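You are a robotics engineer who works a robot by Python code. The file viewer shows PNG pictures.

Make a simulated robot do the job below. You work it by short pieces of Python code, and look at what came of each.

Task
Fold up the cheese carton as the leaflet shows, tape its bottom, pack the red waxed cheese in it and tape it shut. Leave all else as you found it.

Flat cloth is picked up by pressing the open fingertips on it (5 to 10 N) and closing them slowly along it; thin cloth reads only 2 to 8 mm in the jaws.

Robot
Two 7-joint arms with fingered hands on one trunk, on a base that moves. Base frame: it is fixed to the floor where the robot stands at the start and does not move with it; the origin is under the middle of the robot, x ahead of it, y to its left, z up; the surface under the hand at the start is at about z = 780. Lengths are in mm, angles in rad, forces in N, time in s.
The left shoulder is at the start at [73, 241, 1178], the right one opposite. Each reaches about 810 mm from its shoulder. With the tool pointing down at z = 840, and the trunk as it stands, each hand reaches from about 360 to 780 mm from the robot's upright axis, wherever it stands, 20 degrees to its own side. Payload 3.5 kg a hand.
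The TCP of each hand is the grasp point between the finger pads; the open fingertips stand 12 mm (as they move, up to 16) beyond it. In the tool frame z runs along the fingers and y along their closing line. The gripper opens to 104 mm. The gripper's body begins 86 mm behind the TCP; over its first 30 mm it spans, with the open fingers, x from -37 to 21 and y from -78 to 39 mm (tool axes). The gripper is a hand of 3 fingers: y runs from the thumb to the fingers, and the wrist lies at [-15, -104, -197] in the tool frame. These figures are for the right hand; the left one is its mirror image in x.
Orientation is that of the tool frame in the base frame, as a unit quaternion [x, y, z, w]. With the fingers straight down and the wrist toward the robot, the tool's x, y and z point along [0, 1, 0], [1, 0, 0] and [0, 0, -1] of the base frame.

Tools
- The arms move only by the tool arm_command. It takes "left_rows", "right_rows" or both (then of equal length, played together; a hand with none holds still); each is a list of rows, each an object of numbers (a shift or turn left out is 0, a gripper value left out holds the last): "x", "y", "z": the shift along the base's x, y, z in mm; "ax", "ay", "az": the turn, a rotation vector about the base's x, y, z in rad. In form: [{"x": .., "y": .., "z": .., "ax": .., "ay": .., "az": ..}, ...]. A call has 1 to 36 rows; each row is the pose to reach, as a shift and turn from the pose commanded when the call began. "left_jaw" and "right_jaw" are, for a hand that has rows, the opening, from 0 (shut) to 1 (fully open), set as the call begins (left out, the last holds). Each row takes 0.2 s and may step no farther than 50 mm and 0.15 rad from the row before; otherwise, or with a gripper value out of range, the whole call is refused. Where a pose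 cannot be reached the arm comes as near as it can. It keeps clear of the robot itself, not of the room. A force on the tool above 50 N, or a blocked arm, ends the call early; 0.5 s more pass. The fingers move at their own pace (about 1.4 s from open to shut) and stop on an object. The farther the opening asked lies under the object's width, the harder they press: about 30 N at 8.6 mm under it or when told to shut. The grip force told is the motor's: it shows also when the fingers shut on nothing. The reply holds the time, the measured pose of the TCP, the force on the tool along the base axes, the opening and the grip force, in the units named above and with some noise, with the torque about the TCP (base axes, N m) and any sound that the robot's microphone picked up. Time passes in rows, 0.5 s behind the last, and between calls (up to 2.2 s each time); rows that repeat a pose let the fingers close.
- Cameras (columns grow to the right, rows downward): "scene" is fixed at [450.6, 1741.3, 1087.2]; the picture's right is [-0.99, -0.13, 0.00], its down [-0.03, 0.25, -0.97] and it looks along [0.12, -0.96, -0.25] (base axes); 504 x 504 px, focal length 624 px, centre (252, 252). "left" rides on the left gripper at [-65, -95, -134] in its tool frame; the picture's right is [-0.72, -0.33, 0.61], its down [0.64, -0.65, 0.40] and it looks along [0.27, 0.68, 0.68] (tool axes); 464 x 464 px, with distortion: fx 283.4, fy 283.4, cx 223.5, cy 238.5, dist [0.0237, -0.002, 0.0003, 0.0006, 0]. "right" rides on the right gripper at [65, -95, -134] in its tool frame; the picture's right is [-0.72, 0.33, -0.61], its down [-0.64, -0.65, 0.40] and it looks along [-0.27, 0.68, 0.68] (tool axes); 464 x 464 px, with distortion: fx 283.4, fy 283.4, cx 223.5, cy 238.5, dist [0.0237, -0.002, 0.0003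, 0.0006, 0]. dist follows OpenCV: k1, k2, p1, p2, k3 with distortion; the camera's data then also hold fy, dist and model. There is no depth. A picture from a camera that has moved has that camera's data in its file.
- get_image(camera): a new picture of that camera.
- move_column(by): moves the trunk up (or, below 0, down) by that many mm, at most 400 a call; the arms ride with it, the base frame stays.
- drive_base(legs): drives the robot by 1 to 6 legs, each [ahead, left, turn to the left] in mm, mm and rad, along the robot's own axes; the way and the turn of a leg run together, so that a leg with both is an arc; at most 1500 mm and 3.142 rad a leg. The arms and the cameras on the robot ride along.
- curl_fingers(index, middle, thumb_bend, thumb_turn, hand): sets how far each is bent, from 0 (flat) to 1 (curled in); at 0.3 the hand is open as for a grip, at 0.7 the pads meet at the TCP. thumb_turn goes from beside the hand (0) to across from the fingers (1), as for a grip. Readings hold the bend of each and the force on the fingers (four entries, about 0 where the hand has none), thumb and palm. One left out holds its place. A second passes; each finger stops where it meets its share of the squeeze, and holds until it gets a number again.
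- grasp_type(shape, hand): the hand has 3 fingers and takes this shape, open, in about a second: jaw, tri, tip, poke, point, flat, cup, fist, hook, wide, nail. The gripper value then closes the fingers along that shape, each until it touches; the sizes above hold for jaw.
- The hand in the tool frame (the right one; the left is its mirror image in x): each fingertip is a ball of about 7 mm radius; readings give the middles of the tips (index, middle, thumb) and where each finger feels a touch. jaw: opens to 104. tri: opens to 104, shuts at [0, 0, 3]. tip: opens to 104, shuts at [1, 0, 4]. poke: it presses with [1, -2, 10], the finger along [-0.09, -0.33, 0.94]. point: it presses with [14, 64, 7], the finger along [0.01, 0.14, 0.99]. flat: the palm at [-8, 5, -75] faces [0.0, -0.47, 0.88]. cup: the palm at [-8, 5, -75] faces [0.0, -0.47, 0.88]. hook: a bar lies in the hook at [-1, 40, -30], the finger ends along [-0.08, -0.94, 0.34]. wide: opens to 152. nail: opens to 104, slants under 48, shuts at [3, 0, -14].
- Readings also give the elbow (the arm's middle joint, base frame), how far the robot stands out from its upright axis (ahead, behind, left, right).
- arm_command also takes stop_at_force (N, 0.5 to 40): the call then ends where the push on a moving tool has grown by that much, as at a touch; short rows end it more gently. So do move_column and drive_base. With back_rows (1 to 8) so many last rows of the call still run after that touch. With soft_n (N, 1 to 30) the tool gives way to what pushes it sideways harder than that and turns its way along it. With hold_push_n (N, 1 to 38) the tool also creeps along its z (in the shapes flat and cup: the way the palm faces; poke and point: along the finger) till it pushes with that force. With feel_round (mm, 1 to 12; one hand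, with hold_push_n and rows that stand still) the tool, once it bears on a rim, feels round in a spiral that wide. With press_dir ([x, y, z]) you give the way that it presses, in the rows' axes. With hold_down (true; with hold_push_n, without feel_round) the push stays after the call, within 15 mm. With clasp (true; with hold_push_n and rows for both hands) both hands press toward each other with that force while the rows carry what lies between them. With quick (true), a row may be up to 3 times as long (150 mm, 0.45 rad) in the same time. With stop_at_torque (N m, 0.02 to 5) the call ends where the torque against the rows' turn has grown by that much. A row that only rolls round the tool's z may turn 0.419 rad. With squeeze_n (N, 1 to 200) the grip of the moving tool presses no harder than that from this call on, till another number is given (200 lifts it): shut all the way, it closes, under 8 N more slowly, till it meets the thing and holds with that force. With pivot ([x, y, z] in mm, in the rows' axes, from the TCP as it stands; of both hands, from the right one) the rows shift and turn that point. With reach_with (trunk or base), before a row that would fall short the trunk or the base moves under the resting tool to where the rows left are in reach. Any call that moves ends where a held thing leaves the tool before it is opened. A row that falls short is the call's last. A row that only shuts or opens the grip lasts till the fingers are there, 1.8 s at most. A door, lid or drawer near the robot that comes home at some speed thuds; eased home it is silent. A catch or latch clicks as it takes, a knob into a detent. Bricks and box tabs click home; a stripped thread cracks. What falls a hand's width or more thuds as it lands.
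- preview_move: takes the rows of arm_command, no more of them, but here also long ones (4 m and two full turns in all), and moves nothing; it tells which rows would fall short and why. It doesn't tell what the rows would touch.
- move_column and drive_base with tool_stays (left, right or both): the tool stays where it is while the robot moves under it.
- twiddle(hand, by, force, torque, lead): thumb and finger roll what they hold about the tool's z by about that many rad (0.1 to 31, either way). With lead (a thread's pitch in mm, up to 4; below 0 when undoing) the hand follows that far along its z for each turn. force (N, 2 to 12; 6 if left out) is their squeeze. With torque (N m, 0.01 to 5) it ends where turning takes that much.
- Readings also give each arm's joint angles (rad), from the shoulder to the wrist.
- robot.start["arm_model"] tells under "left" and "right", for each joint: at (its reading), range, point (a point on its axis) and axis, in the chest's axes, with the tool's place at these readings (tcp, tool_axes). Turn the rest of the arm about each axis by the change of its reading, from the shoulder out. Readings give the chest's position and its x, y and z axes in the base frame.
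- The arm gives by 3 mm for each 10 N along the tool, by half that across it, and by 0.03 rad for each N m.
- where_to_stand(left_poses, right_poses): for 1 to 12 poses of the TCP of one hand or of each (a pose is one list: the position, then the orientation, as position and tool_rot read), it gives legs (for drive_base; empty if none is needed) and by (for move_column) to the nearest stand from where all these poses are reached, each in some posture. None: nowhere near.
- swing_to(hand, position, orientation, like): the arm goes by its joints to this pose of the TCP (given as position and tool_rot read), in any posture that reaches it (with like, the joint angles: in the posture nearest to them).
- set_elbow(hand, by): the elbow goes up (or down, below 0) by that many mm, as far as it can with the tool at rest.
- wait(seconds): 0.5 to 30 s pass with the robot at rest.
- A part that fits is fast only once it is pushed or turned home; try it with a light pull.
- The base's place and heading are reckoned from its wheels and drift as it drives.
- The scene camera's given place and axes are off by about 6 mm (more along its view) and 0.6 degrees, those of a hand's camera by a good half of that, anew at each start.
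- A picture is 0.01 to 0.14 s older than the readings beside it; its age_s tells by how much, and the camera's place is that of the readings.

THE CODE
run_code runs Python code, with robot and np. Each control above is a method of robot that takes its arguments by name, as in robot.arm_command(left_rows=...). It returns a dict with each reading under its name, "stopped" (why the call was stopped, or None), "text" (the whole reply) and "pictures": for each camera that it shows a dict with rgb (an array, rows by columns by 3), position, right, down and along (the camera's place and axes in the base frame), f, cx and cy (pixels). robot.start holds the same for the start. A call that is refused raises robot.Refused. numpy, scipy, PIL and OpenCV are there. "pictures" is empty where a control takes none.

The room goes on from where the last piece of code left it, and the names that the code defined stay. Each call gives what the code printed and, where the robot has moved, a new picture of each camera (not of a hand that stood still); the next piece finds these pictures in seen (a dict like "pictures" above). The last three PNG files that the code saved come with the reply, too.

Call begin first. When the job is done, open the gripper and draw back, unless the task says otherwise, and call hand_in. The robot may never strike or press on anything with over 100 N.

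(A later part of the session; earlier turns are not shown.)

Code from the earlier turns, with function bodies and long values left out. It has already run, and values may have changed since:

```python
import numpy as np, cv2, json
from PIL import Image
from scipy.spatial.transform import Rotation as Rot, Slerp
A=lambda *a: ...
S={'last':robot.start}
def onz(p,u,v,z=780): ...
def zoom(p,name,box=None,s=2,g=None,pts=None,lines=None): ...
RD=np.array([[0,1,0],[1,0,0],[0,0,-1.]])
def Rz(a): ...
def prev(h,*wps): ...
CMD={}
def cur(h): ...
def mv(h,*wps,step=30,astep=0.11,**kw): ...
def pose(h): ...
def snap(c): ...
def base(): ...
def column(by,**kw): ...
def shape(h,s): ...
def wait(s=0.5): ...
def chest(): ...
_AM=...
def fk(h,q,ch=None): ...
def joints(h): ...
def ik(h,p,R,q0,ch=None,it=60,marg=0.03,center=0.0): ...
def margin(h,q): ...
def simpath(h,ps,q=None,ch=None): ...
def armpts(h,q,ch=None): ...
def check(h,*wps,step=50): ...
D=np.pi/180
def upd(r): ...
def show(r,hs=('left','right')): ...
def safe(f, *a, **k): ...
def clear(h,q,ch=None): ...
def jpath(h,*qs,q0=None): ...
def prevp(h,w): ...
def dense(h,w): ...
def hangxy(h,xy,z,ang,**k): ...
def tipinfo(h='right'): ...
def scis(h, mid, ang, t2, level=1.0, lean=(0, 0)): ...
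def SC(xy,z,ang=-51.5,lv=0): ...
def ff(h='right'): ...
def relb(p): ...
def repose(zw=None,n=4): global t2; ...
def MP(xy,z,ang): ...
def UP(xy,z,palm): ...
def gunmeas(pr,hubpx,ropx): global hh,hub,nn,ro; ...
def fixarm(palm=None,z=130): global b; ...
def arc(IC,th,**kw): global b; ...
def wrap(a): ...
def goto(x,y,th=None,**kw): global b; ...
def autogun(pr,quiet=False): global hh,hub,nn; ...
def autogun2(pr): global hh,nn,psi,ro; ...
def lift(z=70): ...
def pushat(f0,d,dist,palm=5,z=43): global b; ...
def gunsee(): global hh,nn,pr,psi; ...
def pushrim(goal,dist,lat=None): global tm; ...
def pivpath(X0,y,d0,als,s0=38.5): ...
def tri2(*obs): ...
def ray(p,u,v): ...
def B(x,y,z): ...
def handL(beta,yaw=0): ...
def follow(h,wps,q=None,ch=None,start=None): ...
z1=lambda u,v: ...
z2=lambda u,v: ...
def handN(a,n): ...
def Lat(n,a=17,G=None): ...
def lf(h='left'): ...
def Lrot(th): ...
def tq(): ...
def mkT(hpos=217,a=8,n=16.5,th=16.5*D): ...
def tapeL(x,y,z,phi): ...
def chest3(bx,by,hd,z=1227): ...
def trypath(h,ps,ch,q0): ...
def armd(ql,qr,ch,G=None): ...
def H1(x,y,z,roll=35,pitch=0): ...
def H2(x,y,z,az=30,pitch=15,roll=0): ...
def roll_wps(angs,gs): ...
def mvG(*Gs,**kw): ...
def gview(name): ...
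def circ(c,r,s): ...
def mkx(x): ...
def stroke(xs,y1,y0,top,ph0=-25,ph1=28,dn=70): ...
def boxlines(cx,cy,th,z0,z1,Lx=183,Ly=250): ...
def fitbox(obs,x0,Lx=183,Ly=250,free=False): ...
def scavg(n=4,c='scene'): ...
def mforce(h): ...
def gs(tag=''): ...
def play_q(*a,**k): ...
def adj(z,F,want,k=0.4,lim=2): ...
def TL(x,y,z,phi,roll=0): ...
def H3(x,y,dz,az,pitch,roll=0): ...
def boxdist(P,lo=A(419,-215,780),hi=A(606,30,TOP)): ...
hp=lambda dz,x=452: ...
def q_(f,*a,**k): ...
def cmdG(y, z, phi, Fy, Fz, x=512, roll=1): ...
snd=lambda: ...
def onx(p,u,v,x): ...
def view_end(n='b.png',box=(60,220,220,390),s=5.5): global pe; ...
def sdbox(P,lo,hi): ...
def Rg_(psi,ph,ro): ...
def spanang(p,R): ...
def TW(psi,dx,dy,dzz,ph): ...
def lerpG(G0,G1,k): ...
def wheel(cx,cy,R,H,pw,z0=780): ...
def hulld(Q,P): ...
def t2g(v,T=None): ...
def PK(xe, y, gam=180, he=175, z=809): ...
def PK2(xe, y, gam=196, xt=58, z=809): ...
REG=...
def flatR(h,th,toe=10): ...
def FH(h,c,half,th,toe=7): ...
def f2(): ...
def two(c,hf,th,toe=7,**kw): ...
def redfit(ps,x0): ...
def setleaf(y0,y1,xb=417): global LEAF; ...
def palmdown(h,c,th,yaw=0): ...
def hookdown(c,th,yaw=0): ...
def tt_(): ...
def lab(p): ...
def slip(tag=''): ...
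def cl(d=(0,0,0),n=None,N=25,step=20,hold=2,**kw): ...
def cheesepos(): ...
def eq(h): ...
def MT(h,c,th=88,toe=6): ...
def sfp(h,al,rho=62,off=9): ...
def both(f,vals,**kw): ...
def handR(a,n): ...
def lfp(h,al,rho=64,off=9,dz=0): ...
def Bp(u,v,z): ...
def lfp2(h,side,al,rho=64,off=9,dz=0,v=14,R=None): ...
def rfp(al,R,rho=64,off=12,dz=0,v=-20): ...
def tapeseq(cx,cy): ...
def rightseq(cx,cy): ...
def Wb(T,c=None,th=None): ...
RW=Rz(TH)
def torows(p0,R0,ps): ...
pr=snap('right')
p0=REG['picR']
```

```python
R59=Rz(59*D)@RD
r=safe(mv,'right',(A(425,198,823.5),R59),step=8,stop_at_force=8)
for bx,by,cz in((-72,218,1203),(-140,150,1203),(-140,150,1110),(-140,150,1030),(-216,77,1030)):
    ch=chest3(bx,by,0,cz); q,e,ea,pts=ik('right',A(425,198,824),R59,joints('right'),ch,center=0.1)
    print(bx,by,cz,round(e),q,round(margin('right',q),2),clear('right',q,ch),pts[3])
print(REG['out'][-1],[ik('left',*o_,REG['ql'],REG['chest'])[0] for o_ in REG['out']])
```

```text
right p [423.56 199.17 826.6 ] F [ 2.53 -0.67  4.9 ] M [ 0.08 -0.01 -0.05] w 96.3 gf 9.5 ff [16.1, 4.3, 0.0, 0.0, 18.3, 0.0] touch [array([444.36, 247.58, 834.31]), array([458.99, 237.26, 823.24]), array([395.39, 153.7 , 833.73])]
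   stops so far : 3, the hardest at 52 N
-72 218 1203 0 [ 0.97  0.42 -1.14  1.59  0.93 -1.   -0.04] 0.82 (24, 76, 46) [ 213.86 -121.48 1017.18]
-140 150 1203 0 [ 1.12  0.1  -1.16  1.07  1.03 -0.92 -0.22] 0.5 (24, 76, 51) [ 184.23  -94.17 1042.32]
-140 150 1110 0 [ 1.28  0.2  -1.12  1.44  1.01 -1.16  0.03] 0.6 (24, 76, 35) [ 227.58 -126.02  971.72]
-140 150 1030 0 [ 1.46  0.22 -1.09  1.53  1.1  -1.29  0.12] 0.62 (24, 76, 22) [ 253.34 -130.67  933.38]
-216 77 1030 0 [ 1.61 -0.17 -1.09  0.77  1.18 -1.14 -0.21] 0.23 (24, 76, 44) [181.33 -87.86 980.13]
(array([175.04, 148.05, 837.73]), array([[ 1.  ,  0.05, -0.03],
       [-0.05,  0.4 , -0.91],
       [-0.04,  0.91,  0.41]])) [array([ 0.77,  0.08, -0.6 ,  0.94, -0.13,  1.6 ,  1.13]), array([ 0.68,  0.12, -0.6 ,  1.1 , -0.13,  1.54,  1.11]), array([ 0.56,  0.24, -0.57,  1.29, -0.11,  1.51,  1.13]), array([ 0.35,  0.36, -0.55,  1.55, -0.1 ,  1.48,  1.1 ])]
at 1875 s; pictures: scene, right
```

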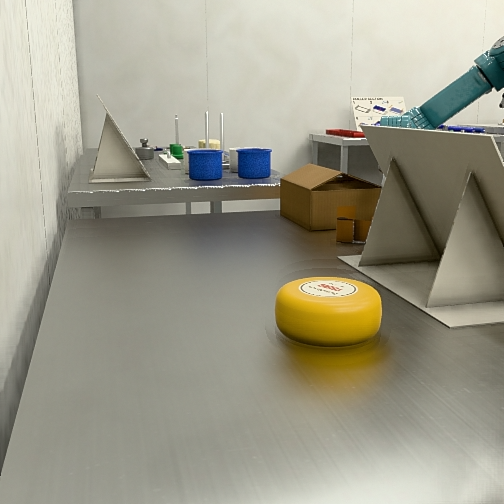

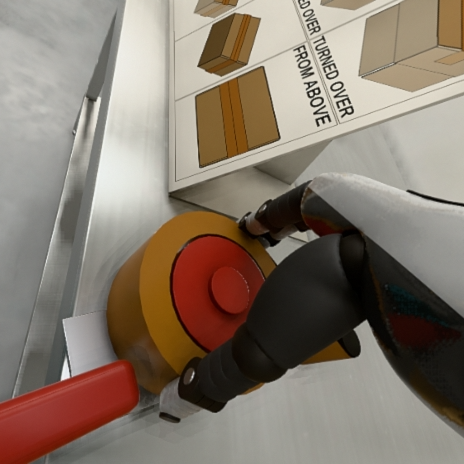

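```python
goto(-140,150,None,tool_stays='right')
column(1030-chest()[0][2],tool_stays='right')
print(pose('right')[0],pose('left')[0],joints('left'),base(),chest()[0])
```

```text
left p [ 158.24  351.1  1123.9 ] F [ 0.54 -0.53 -0.4 ] M [ 0.01 -0.    0.01] w 0.0 gf 0.0 ff [0.1, 0.0, 0.1, 0.0, 0.0, 0.0]  
right p [423.84 199.6  826.6 ] F [ 0.13 -2.41  4.8 ] M [ 0.12 -0.   -0.03] w 96.3 gf 9.7 ff [13.8, 4.3, 0.0, 0.1, 18.8, 0.1] touch [array([444.77, 248.26, 834.4 ]), array([458.2 , 238.47, 822.04]), array([395.27, 153.43, 834.93])]
   stops so far : 3, the hardest at 52 N
base [-138.61  148.22    0.01]
left p [158.44 351.34 952.7 ] F [ 0.39 -0.37 -0.7 ] M [0.04 0.02 0.02] w 0.0 gf 0.2 ff [0.0, 0.0, 0.0, 0.0, 0.0, 0.0]  
right p [424.13 198.41 827.  ] F [ 0.6  -0.66  0.6 ] M [ 0.1  -0.04  0.02] w 96.6 gf 9.7 ff [10.9, 4.7, 0.0, 0.0, 15.8, 0.0] touch [array([444.97, 246.55, 834.11]), array([459.35, 236.19, 822.04]), array([395.74, 152.37, 833.93])]
   stops so far : 3, the hardest at 52 N
chest [-80.0, 130.4, 1030.4] [-124.0, 630.0]
[424.13 198.41 827.  ] [158.44 351.34 952.7 ] [ 1.38  1.27 -0.52  2.4   2.23 -1.65  1.28] [-138.74  148.16    0.01] [ -27.13  150.56 1030.4 ]
at 1880 s; pictures: scene, left
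```

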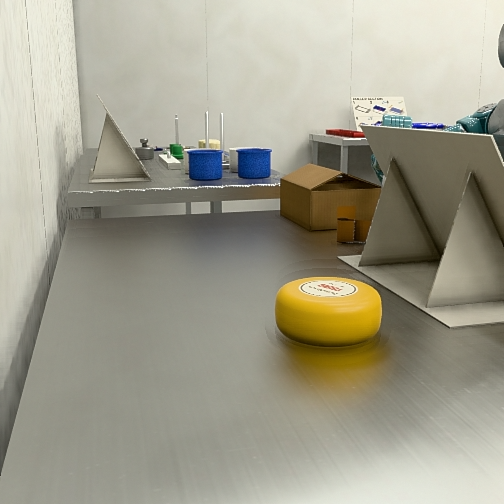

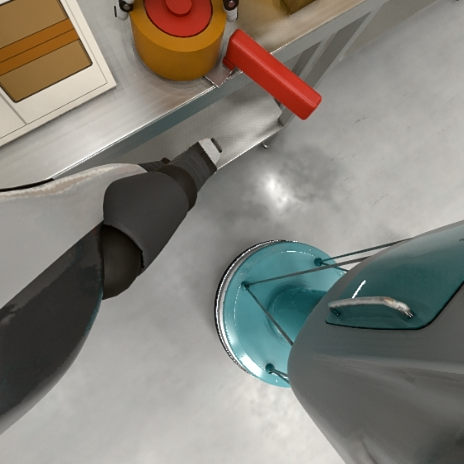

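```python
goto(-212,77,None,tool_stays='right')
q0=joints('left'); ch=chest()
Rout=REG['out'][-1][1]
q1=ik('left',A(140,300,850),Rout,A(0.35,0.36,-0.55,1.55,-0.1,1.48,1.1),ch,center=0.1); print(q1[:3]); q1=q1[0]
for k in np.linspace(0,1,11):
    q=q0+(q1-q0)*k; t,Q,pts,_=fk('left',q,ch); a=armpts('left',q,ch)
    tip=t+Q@A(0,105,-15)
    print(round(k,1),np.round(t),'tip',np.round(tip),'maxx',round((a[:,0]+a[:,3]).max()),'wrist',np.round(pts[5]),armd(q,joints('right'),ch)[0])
```

```text
left p [ 87.42 280.73 951.8 ] F [ 0.78  0.34 -0.5 ] M [-0.02  0.02 -0.01] w 0.0 gf 0.0 ff [0.0, 0.0, 0.1, 0.1, 0.0, 0.1]  
right p [426.88 199.7  827.2 ] F [-1.87 -1.2   2.3 ] M [ 0.09 -0.02  0.02] w 96.7 gf 10.0 ff [10.6, 4.4, 0.1, 0.0, 16.9, 0.0] touch [array([447.14, 247.62, 833.91]), array([461.36, 238.36, 823.04]), array([398.42, 153.35, 834.63])]
   stops so far : 3, the hardest at 52 N
base [-210.32   78.3     0.01]
(array([ 0.14,  0.67, -0.32,  1.64,  0.1 ,  1.69,  1.22]), np.float64(0.0002927298093125418), np.float64(7.049350688011209e-07))
0.0 [ 88. 280. 952.] tip [172. 258. 893.] maxx 208 wrist [ 150.  397. 1132.] 167
0.1 [171. 232. 963.] tip [268. 213. 924.] maxx 266 wrist [ 180.  403. 1107.] 104
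0.2 [255. 211. 982.] tip [360. 205. 964.] maxx 344 wrist [ 206.  409. 1075.] 71
0.3 [ 327.  217. 1001.] tip [ 433.  228. 1004.] maxx 407 wrist [ 228.  414. 1037.] 76
0.4 [ 377.  241. 1015.] tip [ 476.  272. 1037.] maxx 453 wrist [244. 419. 992.] 81
0.5 [ 398.  272. 1018.] tip [ 484.  320. 1058.] maxx 468 wrist [253. 424. 943.] 94
0.6 [ 390.  298. 1010.] tip [ 458.  358. 1065.] maxx 450 wrist [253. 429. 890.] 107
0.7 [356. 313. 988.] tip [ 405.  378. 1056.] maxx 405 wrist [244. 433. 835.] 121
0.8 [301. 315. 952.] tip [ 331.  380. 1030.] maxx 339 wrist [225. 435. 780.] 143
0.9 [228. 308. 905.] tip [243. 368. 990.] maxx 264 wrist [195. 437. 725.] 186
1.0 [140. 300. 850.] tip [146. 356. 940.] maxx 213 wrist [155. 437. 674.] 244
at 1883 s; pictures: scene, left
```

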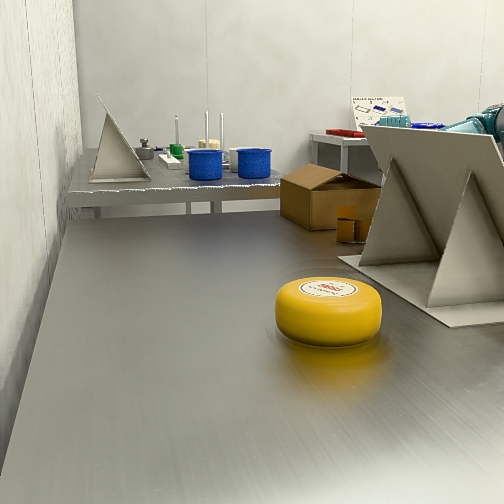

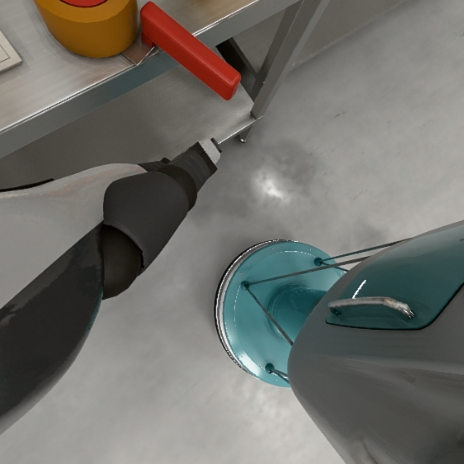

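```python
shape('left','hook')
path=[]
for k in np.linspace(0,1,31)[1:]:
    t,Q,pts,_=fk('left',q0+(q1-q0)*k,ch); path.append((t+A(-110,70,0)*np.sin(np.pi*k),Q))
o=simpath('left',path)
for x,pp in list(zip(o,path))[::3]+[(o[-1],path[-1])]:
    a=armpts('left',x[0],ch); print(np.round(pp[0]),round(x[1]),x[0],round(margin('left',x[0]),2),round((a[:,0]+a[:,3]).max()),armd(x[0],joints('right'),ch)[0])
print(prev('left',*path)['text'].split('\n')[0])
```

```text
left p [ 87.64 280.75 951.7 ] F [-0.06  0.13 -0.1 ] M [-0.01 -0.04  0.02] w 39.8 gf 0.0 ff [0.0, 0.0, 0.1, 0.0, 0.1, 0.1]  
   stops so far : 3, the hardest at 52 N
[[-7.9, 33.7, -17.9], [11.5, 38.2, -9.0], [-48.6, 50.0, -41.9]]
[103. 268. 954.] 0 [ 1.33  1.34 -0.52  2.4   2.21 -1.49  1.23] 0.11 207 157
[155. 250. 969.] 0 [ 1.12  1.56 -0.48  2.41  2.22 -0.99  1.04] 0.1 248 136
[208. 257. 989.] 0 [ 1.24  1.71 -0.81  2.41  2.37 -0.53  0.75] 0.1 293 136
[ 251.  284. 1007.] 0 [ 1.93  1.73 -1.62  2.38  2.65 -0.25  0.31] 0.13 329 156
[ 279.  319. 1017.] 2 [ 2.84  1.92 -2.54  2.34  2.83 -0.17 -0.12] 0.03 352 185
[ 289.  351. 1017.] 30 [ 2.94  2.2  -2.54  2.32  2.77 -0.25 -0.25] 0.03 336 232
[ 281.  369. 1004.] 49 [ 2.94  2.49 -2.54  2.33  2.83 -0.4  -0.58] 0.03 295 253
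[258. 367. 977.] 48 [ 2.94  2.54 -2.54  2.3   2.83 -0.58 -0.75] 0.03 272 250
[223. 348. 937.] 54 [ 2.94  2.54 -2.54  2.23  2.83 -0.8  -0.91] 0.03 244 250
[177. 319. 887.] 76 [ 2.94  2.54 -2.54  2.12  2.83 -1.18 -1.1 ] 0.03 188 265
[140. 300. 850.] 98 [ 2.94  2.54 -2.54  2.04  2.83 -1.44 -1.21] 0.03 153 287
every row is in reach
at 1884 s; pictures: scene, left
```

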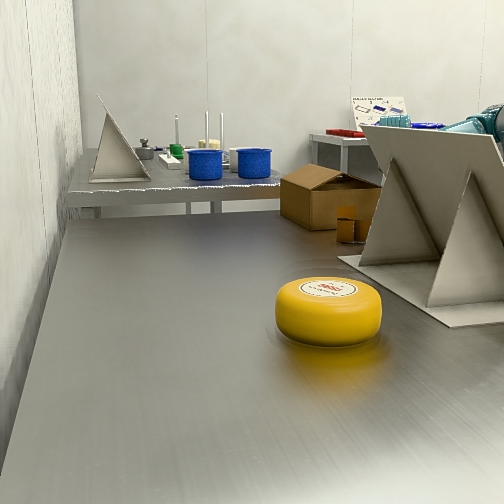

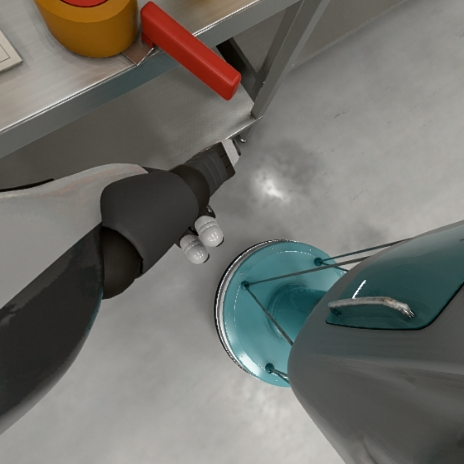

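```python
p,R=cur('left')
check('left',(A(90,450,950),R))
q1,e,ea,_=ik('left',A(110,450,860),Rout,q1,ch,center=0.1); print(q1,e,margin('left',q1))
def swing(h,p,R,like):
    r=upd(robot.swing_to(hand=h,position=[float(x) for x in RW@p],orientation=[float(x) for x in Rot.from_matrix(RW@R).as_quat()],like=[float(x) for x in like])); CMD.pop(h,None); show(r,[h]); return r
q_(mv,'left',(A(90,450,950),R))
print(joints('left'))
q0=joints('left')
for k in np.linspace(0,1,6):
    q=q0+(q1-q0)*k; t,Q,pts,_=fk('left',q,ch); a=armpts('left',q,ch)
    print(round(k,1),np.round(t),'maxx',round((a[:,0]+a[:,3]).max()),clear('left',q),armd(q,joints('right'),ch)[0])
```

```text
left maxerr 0.0 0.0 margin 0.18 clear leaf/table [276 999 356] q [ 1.12  1.89 -0.62  2.03  2.38 -1.66  0.37] elbow [-121.51  611.84 1095.32]
    every row is in reach
[0.01 0.69 0.13 1.42 0.2  1.95 1.65] 0.0008002178470366246 0.05318517129420264
[ 1.19  1.86 -0.65  2.03  2.36 -1.68  0.39]
0.0 [ 91. 450. 950.] maxx 211 (275, 999, 460) 299
0.2 [310. 448. 916.] maxx 388 (84, 151, 421) 233
0.4 [442. 473. 965.] maxx 509 (16, 172, 443) 245
0.6 [ 428.  501. 1010.] maxx 473 (77, 130, 461) 275
0.8 [298. 492. 975.] maxx 326 (148, 999, 482) 296
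1.0 [110. 450. 860.] maxx 183 (251, 999, 491) 352
at 1886 s; pictures: scene, left
```

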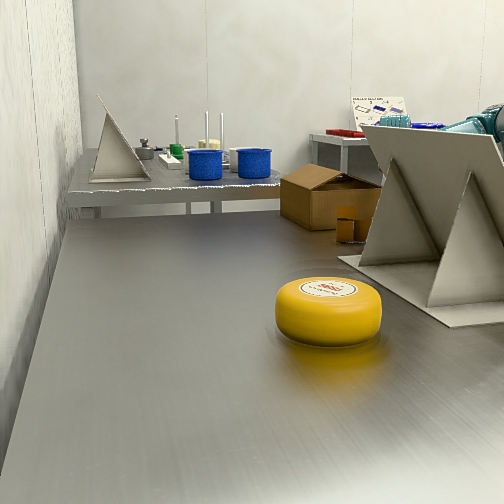

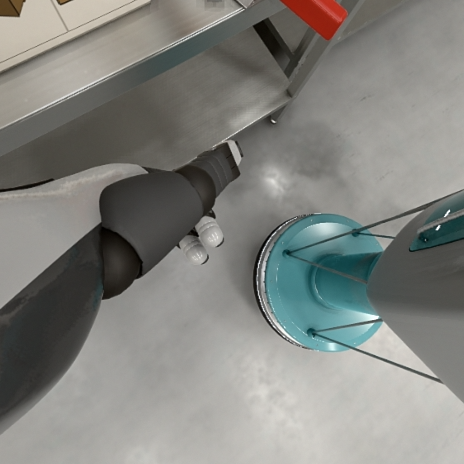

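```python
q1=ik('left',A(140,300,850),Rout,A(0.14,0.67,-0.32,1.64,0.1,1.69,1.22),ch,center=0.1)[0]
rg=_AM['left']['rg']; rng=np.random.default_rng(0); best=[]
bez=lambda qm,k:(1-k)**2*q0+2*k*(1-k)*qm+k*k*q1
for i in range(700):
    qm=(q0+q1)/2+rng.uniform(-1,1,7)*A(1.5,1.2,1.8,0.8,0,0,0)
    mx=0; ok=True; ymin=1e9; ymax=0
    for k in np.linspace(0.1,0.9,7):
        q=bez(qm,k)
        if margin('left',q)<0.15: ok=False;break
        a=armpts('left',q,ch); mx=max(mx,(a[:,0]+a[:,3]).max()); ymin=min(ymin,(a[6:,1]-a[6:,3]).min()); ymax=max(ymax,(a[:,1]+a[:,3]).max())
    if ok and ymin>230: best.append((max(mx,255)+8*np.linalg.norm(qm-(q0+q1)/2),mx,ymin,ymax,qm))
best.sort(key=lambda b_:b_[0])
for b_ in best[:4]: print(np.round(b_[1:4]),b_[4])
qm=best[0][4]
for k in np.linspace(0,1,9):
    q=bez(qm,k); t,Q,pts,_=fk('left',q,ch); print(round(k,2),np.round(t),'elb',np.round(pts[3]),'wr',np.round(pts[5]),q)
```

```text
[240. 244. 683.] [-0.57  1.4  -1.52  1.71  1.22  0.    0.81]
[250. 271. 700.] [-0.45  1.66 -1.46  1.3   1.22  0.    0.81]
[235. 236. 683.] [-0.59  1.68 -1.28  2.38  1.22  0.    0.81]
[244. 231. 682.] [-0.31  1.21 -1.8   1.53  1.22  0.    0.81]
0.0 [ 91. 450. 950.] elb [-119.  614. 1086.] wr [ 153.  568. 1130.] [ 1.19  1.86 -0.65  2.03  2.36 -1.68  0.39]
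0.12 [119. 462. 774.] elb [ -77.  621. 1059.] wr [179. 580. 954.] [ 0.79  1.74 -0.84  1.95  2.08 -1.26  0.5 ]
0.25 [ 79. 473. 621.] elb [ -63.  623. 1015.] wr [127. 574. 815.] [ 0.46  1.61 -0.96  1.88  1.79 -0.84  0.6 ]
0.38 [ 39. 458. 525.] elb [-71. 618. 969.] wr [ 53. 554. 727.] [ 0.21  1.47 -1.01  1.82  1.51 -0.42  0.71]
0.5 [ 42. 408. 489.] elb [-91. 607. 927.] wr [ -4. 524. 674.] [ 0.04  1.33 -1.    1.77  1.22  0.    0.81]
0.62 [ 89. 340. 521.] elb [-113.  589.  888.] wr [-26. 489. 642.] [-0.05  1.17 -0.92  1.73  0.94  0.42  0.92]
0.75 [148. 291. 622.] elb [-127.  565.  851.] wr [ -3. 456. 625.] [-0.06  1.01 -0.78  1.69  0.66  0.84  1.03]
0.88 [170. 281. 754.] elb [-124.  533.  813.] wr [ 63. 434. 631.] [-0.    0.83 -0.57  1.66  0.37  1.26  1.13]
1.0 [140. 300. 850.] elb [-97. 497. 778.] wr [155. 437. 674.] [ 0.13  0.65 -0.3   1.64  0.09  1.68  1.24]
at 1886 s; pictures: none, as the robot has not moved
```

```python
for k in (0.18,0.36,0.62,0.8,1.0):
    q=bez(qm,k); t,Q,_,_=fk('left',q,chest())
    try:
        r=q_(swing,'left',t,Q,q)
    except robot.Refused as e:
        print('refused',k,e); break
    print(k,pose('left')[0],joints('left'),np.round(joints('left')-q,2),pose('right')[0])
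    if r['stopped']: break
```

```text
0.18 [105.28 468.47 699.5 ] [ 0.68  1.68 -0.93  1.93  1.94 -1.08  0.55] [ 0.04 -0.01 -0.04  0.   -0.01 -0.01  0.01] [426.75 199.64 827.1 ]
0.36 [ 42.84 462.78 532.3 ] [ 0.2   1.49 -0.96  1.83  1.55 -0.47  0.69] [-0.05 -0.    0.05 -0.    0.   -0.   -0.01] [426.92 199.79 827.4 ]
0.62 [ 86.79 343.77 517.3 ] [-0.04  1.17 -0.93  1.72  0.94  0.41  0.93] [ 0.   -0.01 -0.   -0.01 -0.01  0.    0.01] [426.86 199.92 827.3 ]
0.8 [165.54 282.88 674.8 ] [-0.04  0.94 -0.72  1.68  0.55  1.01  1.06] [ 0.01  0.   -0.01  0.    0.01 -0.   -0.  ] [426.86 199.92 827.3 ]
1.0 [140.93 300.96 851.3 ] [ 0.14  0.66 -0.31  1.65  0.1   1.68  1.23] [ 0.    0.01 -0.01  0.    0.01 -0.   -0.01] [426.86 199.92 827.4 ]
at 1893 s; pictures: scene, left
```

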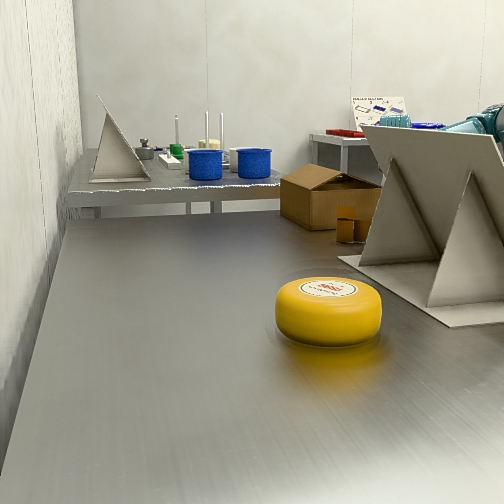

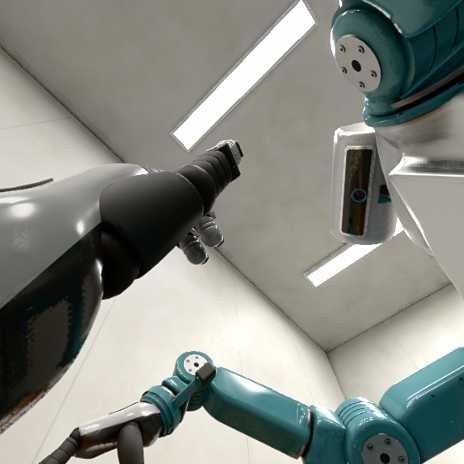

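```python
pr=snap('right')
zoom(pr,'r0.png',(60,100,240,330),4,g=20)
r=q_(mv,'left',(REG['out'][-1][0]+A(-10,40,0),Rout))
print(joints('left'))
```

```text
[ 0.28  0.43 -0.49  1.6  -0.07  1.53  1.13]
at 1895 s; pictures: scene, left, r0.png
```

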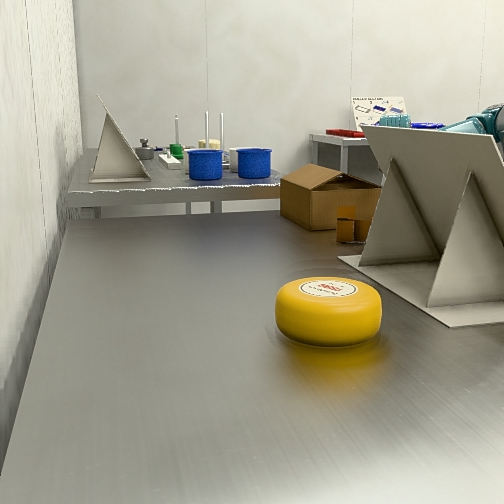

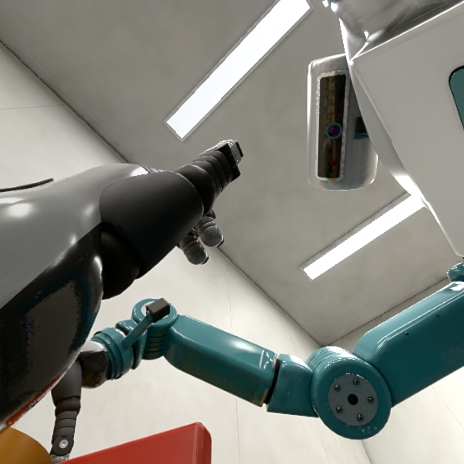

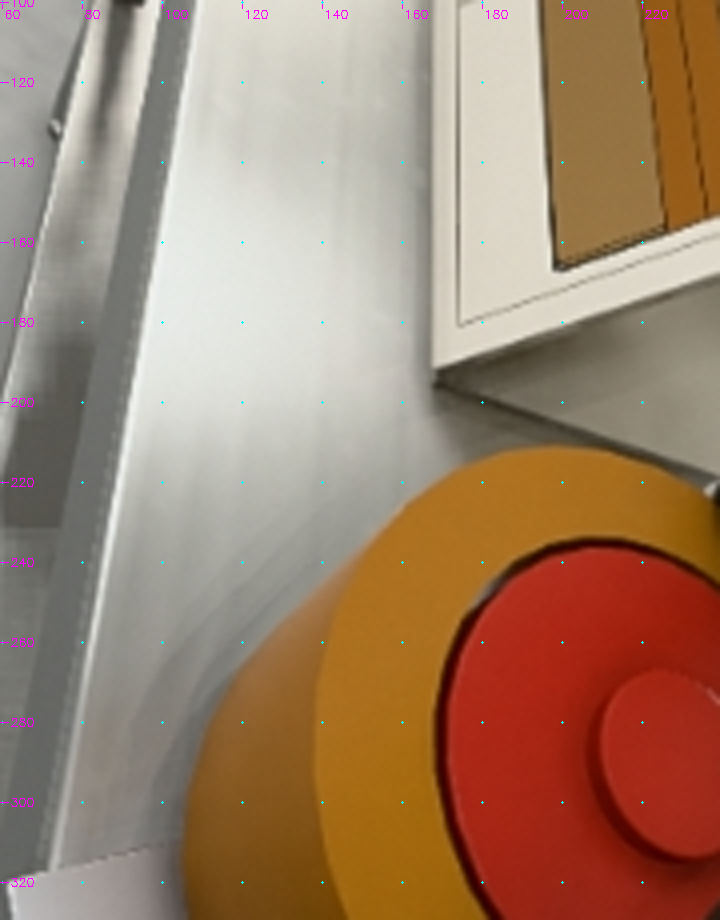

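```python
lc=onz(pr,168,195,781); print(lc,onz(pr,108,100,780),onz(pr,72,316,780),onz(pr,61.5,319.5,784))
OFF=lc-A(414.98,299.89,781); OFF[2]=0; print(OFF)
p,R=cur('right')
pl_=onz(pr,61.5,319.5,784); dd=A(333.91,190.34,784)+OFF-pl_; print(dd)
r=safe(mv,'right',(p+A(dd[0],dd[1],-1.5),R),step=5,stop_at_force=8)
pr=snap('right')
Image.fromarray(np.hstack([zoom(REG['picR'],None,(0,150,240,464),3,g=20),zoom(pr,None,(0,150,240,464),3,g=20)])).save('r.png')
```

```text
[419.79 299.42 781.  ] [363.1  379.74 780.  ] [359.09 193.6  780.  ] [353.43 190.59 784.  ]
[ 4.81 -0.47  0.  ]
[-14.71  -0.72   0.  ]
right p [413.15 198.61 827.5 ] F [ 2.94 -0.18  4.8 ] M [-0.12  0.08  0.04] w 98.6 gf 9.2 ff [8.5, 6.4, 0.1, 0.1, 14.3, 0.1] touch [array([434.09, 247.89, 835.19]), array([449.16, 237.86, 823.37]), array([386.36, 152.56, 834.72])]
   stops so far : 3, the hardest at 52 N
at 1896 s; pictures: scene, right, r.png
```

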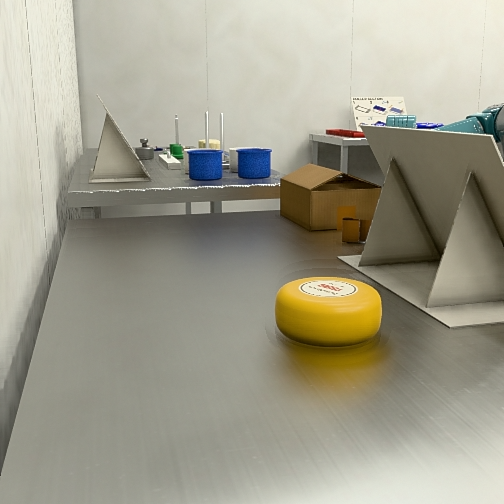

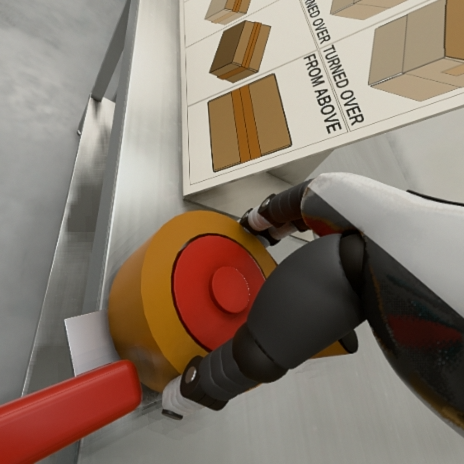

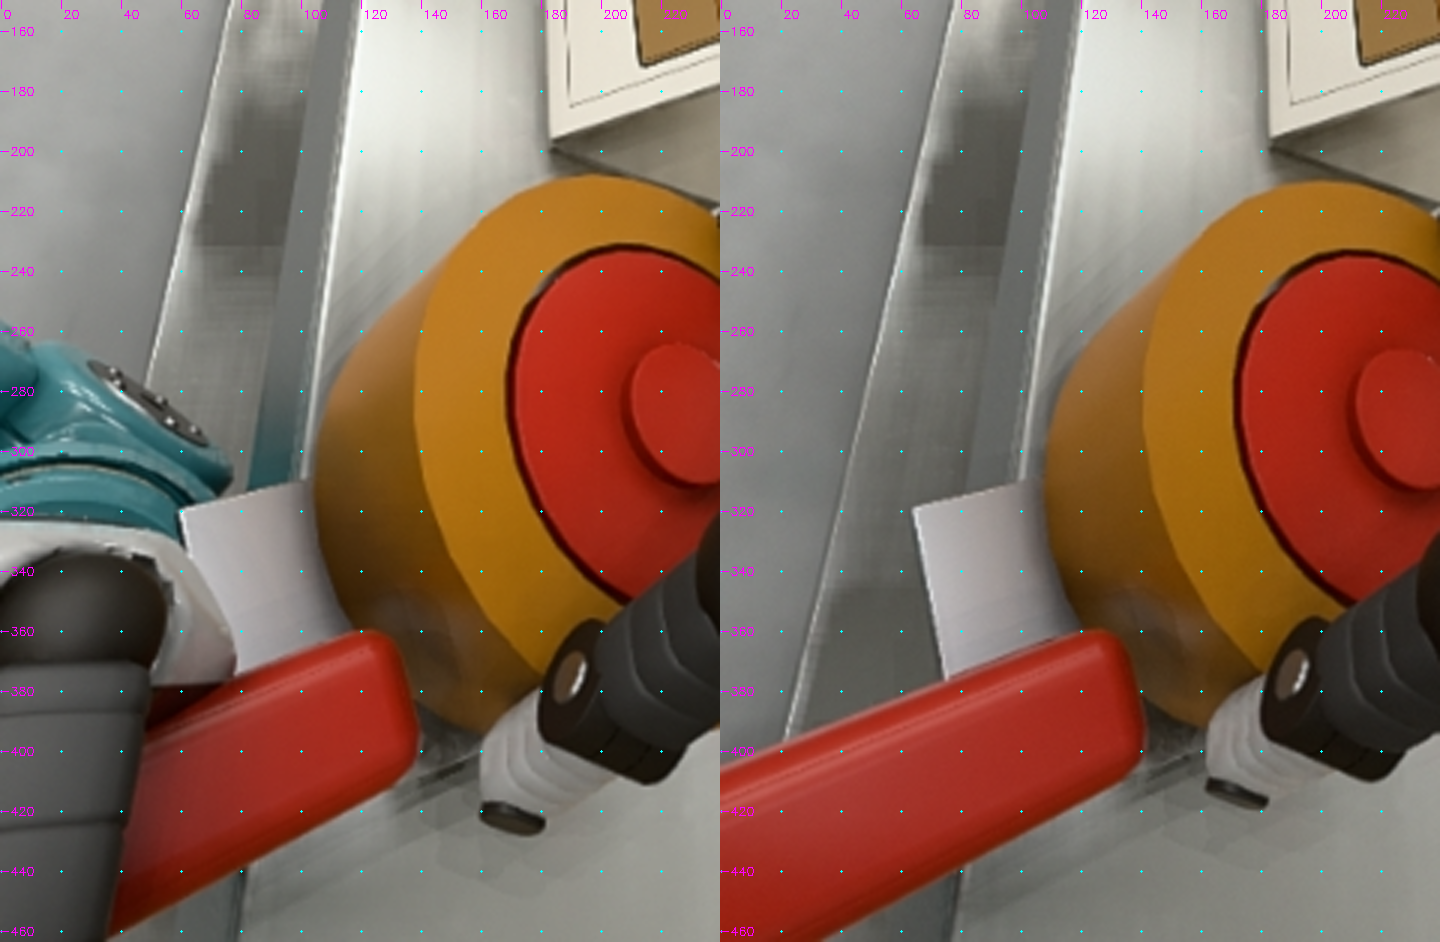

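```python
p,R=cur('right'); r=q_(safe,mv,'right',(p+A(-2.5,0,0),R),step=3)
for w in REG['out'][::-1]:
    r=q_(mv,'left',(w[0]+OFF,w[1]),step=12,stop_at_force=3,hold=1)
    print(pose('left')[0],np.round(mforce('left'),1),S['last']['left_finger forces'],np.round(mforce('right'),1))
    if r['stopped']: break
pl=snap('left'); pr=snap('right')
Image.fromarray(np.hstack([zoom(REG['picL'],None,None,1.6,g=40),zoom(pl,None,None,1.6,g=40)])).save('l.png')
Image.fromarray(np.hstack([zoom(REG['picR'],None,(0,150,240,464),3,g=20),zoom(pr,None,(0,150,240,464),3,g=20)])).save('r.png')
```

```text
[180.48 147.27 838.4 ] [-0.7  0.3  0.1] [0.1, 0.0, 0.0, 0.0, 0.0, 0.0] [2.3 0.9 3.5]
[242.61 123.57 837.9 ] [ 0.3 -0.2 -1.1] [0.1, 0.0, 0.1, 0.0, 0.1, 0.0] [1.2 0.5 3.5]
[274.58  86.94 837.5 ] [ 0.5  0.4 -0.1] [0.0, 0.0, 0.0, 0.1, 0.1, 0.0] [ 1.2 -0.2  4.4]
[301.42  86.67 838.8 ] [0.5 0.5 0.5] [0.0, 0.0, 0.1, 0.0, 0.1, 0.1] [ 2.1 -0.6  4.3]
at 1906 s; pictures: scene, left, l.png, r.png
```

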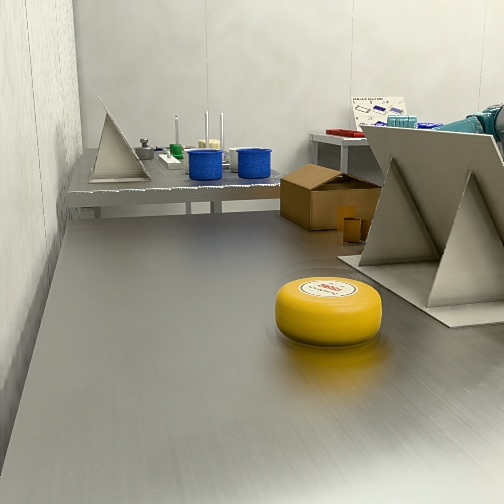

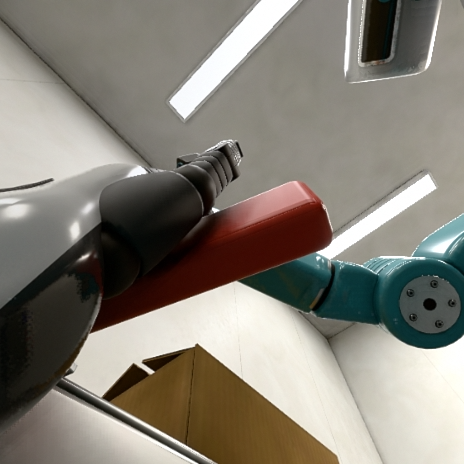

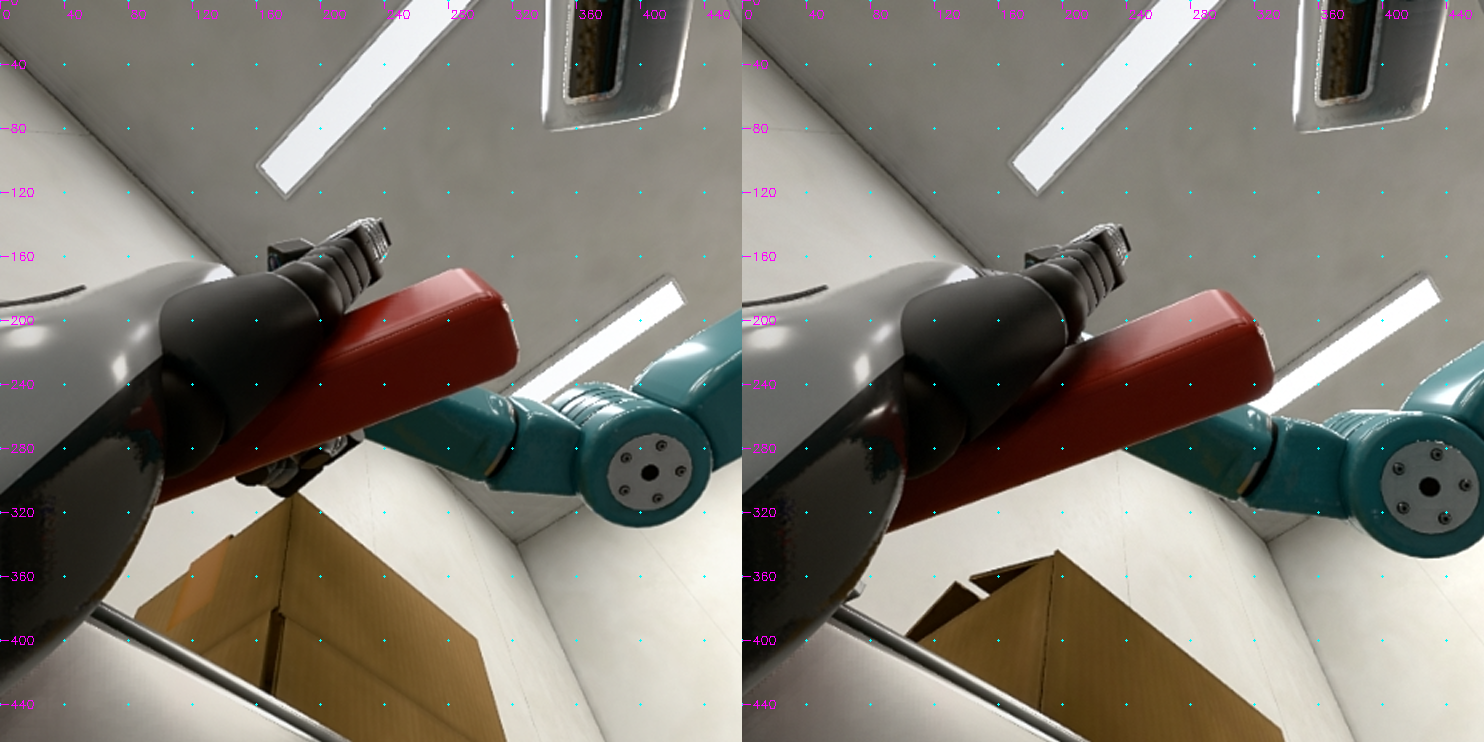

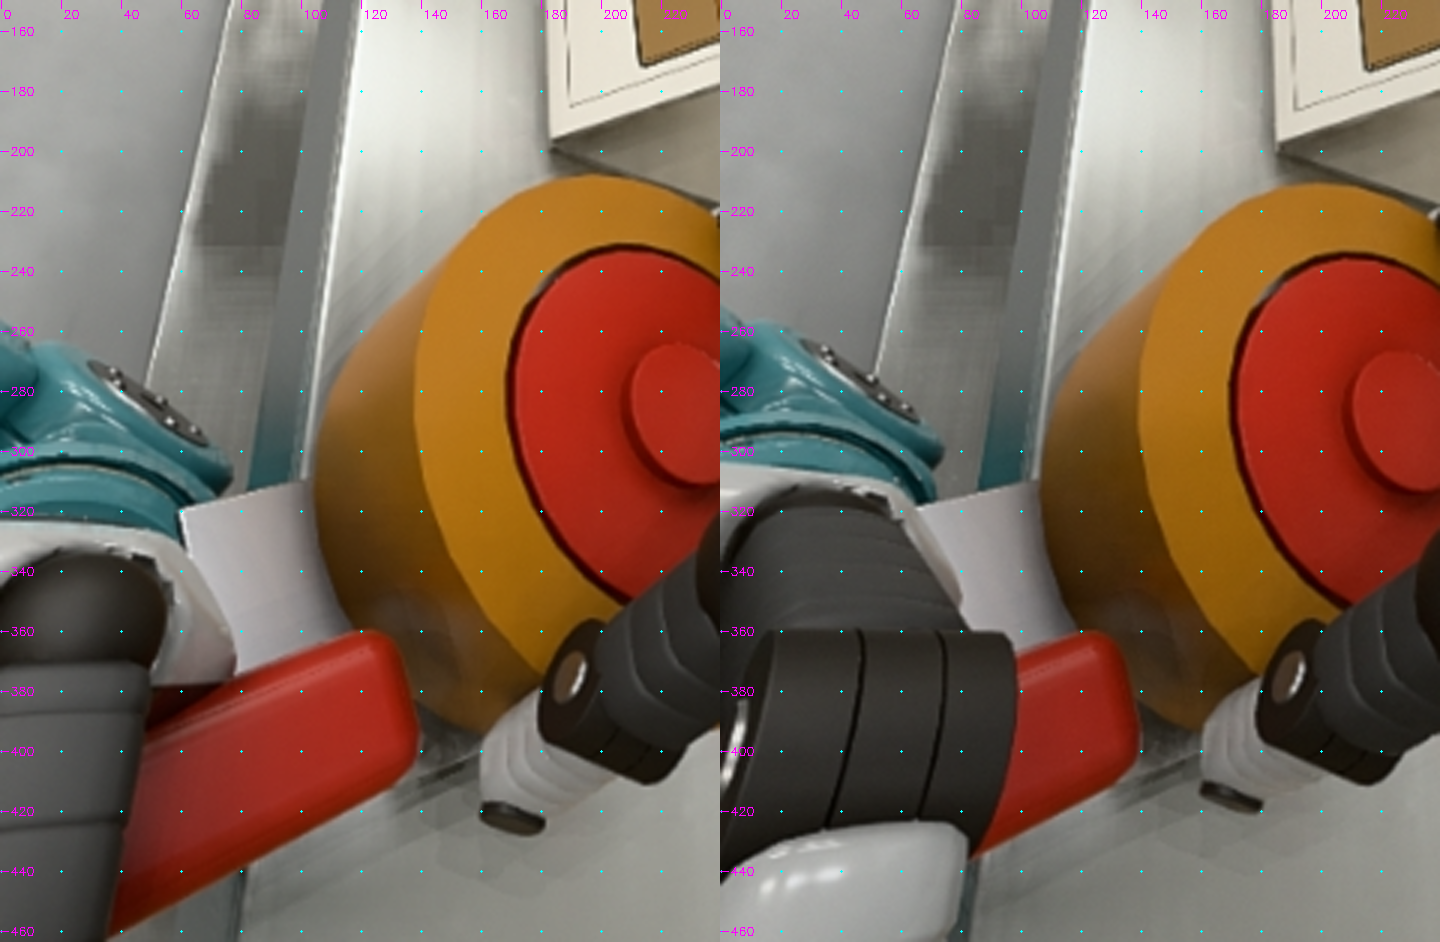

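```python
w=REG['open']
r=q_(mv,'left',(w[0]+OFF,w[1]),step=2,stop_at_force=3,hold=2)
print(pose('left')[0],np.round(mforce('left'),1),S['last']['left_finger forces'],np.round(mforce('right'),1),joints('left'),REG['ql'])
pl=snap('left')
Image.fromarray(np.hstack([zoom(REG['picL'],None,(80,120,340,340),2.8,g=20),zoom(pl,None,(80,120,340,340),2.8,g=20)])).save('l.png')
```

```text
[303.63  80.22 837.5 ] [-0.3  2.1 -0.2] [0.0, 0.0, 0.0, 0.0, 2.1, 0.4] [ 1.2 -1.   4.3] [ 0.79  0.04 -0.6   0.88 -0.14  1.61  1.11] [ 0.8   0.06 -0.6   0.9  -0.14  1.62  1.11]
at 1907 s; pictures: scene, left, l.png
```

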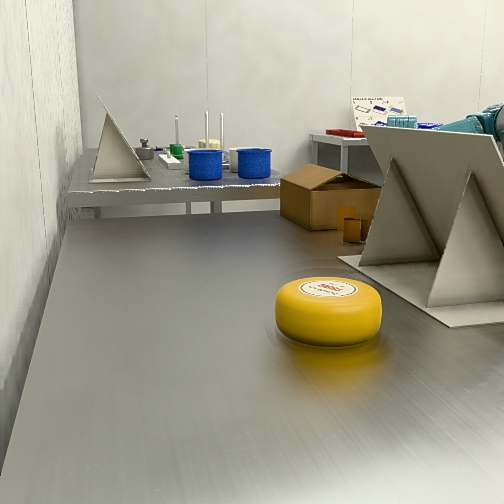

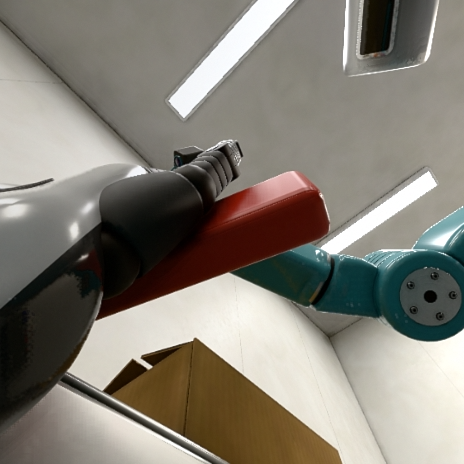

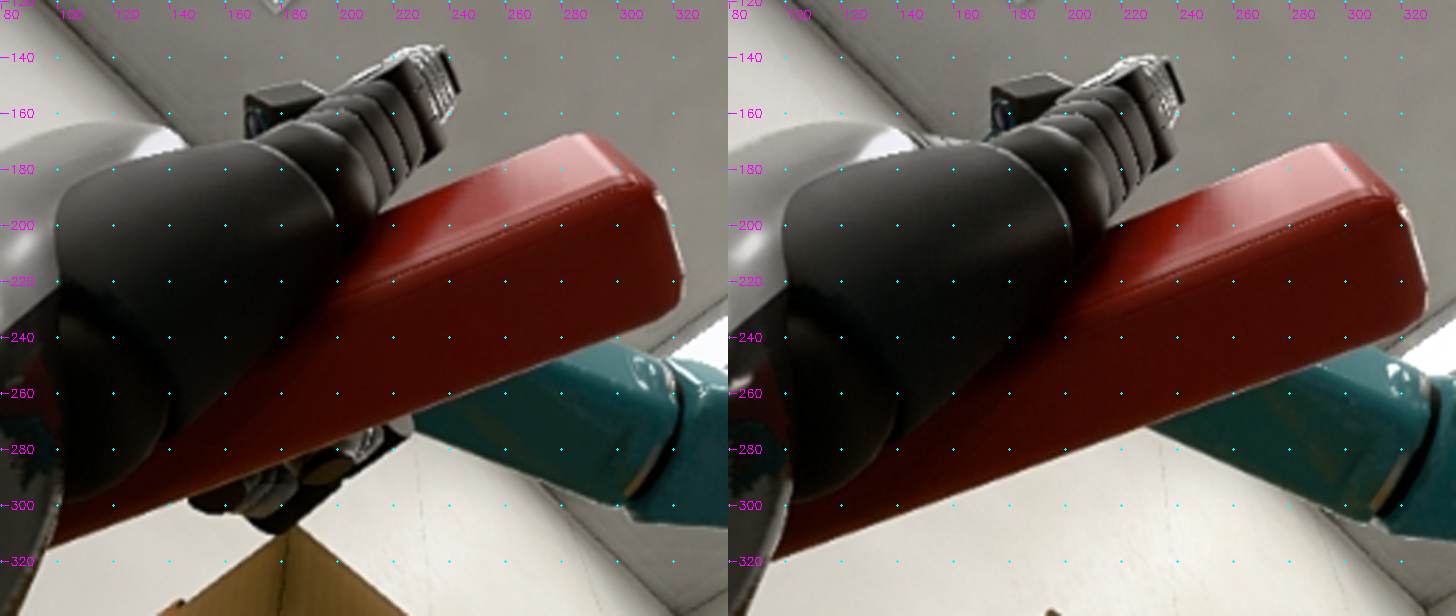

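```python
w=cur('left')
r=mv('left',(w[0]+A(0,-0.5,0),w[1]),jaw=0,squeeze_n=200,hold=12)
print(S['last']['left_bend'],S['last']['left_fingertips'],np.round(mforce('right'),1))
pl=snap('left')
Image.fromarray(np.hstack([zoom(REG['picL'],None,(80,120,340,340),2.8,g=20),zoom(pl,None,(80,120,340,340),2.8,g=20)])).save('l.png')
```

```text
left p [304.66  78.75 839.  ] F [-0.13  0.25  4.25] M [ 0.2  -0.02 -0.19] w 7.2 gf 29.6 ff [12.7, 12.9, 0.1, 0.0, 13.8, 7.7] touch [array([297.84, 121.54, 825.95]), array([315.31, 126.92, 819.83]), array([283.11, 140.16, 806.59])]
   stops so far : 3, the hardest at 52 N
[0.86, 0.94, 0.78, 0.12] [[-7.1, 7.1, -41.2], [9.6, 0.0, -48.8], [-49.0, 47.7, -41.9]] [ 1.1 -1.1  4.4]
at 1911 s; pictures: scene, left, l.png
```

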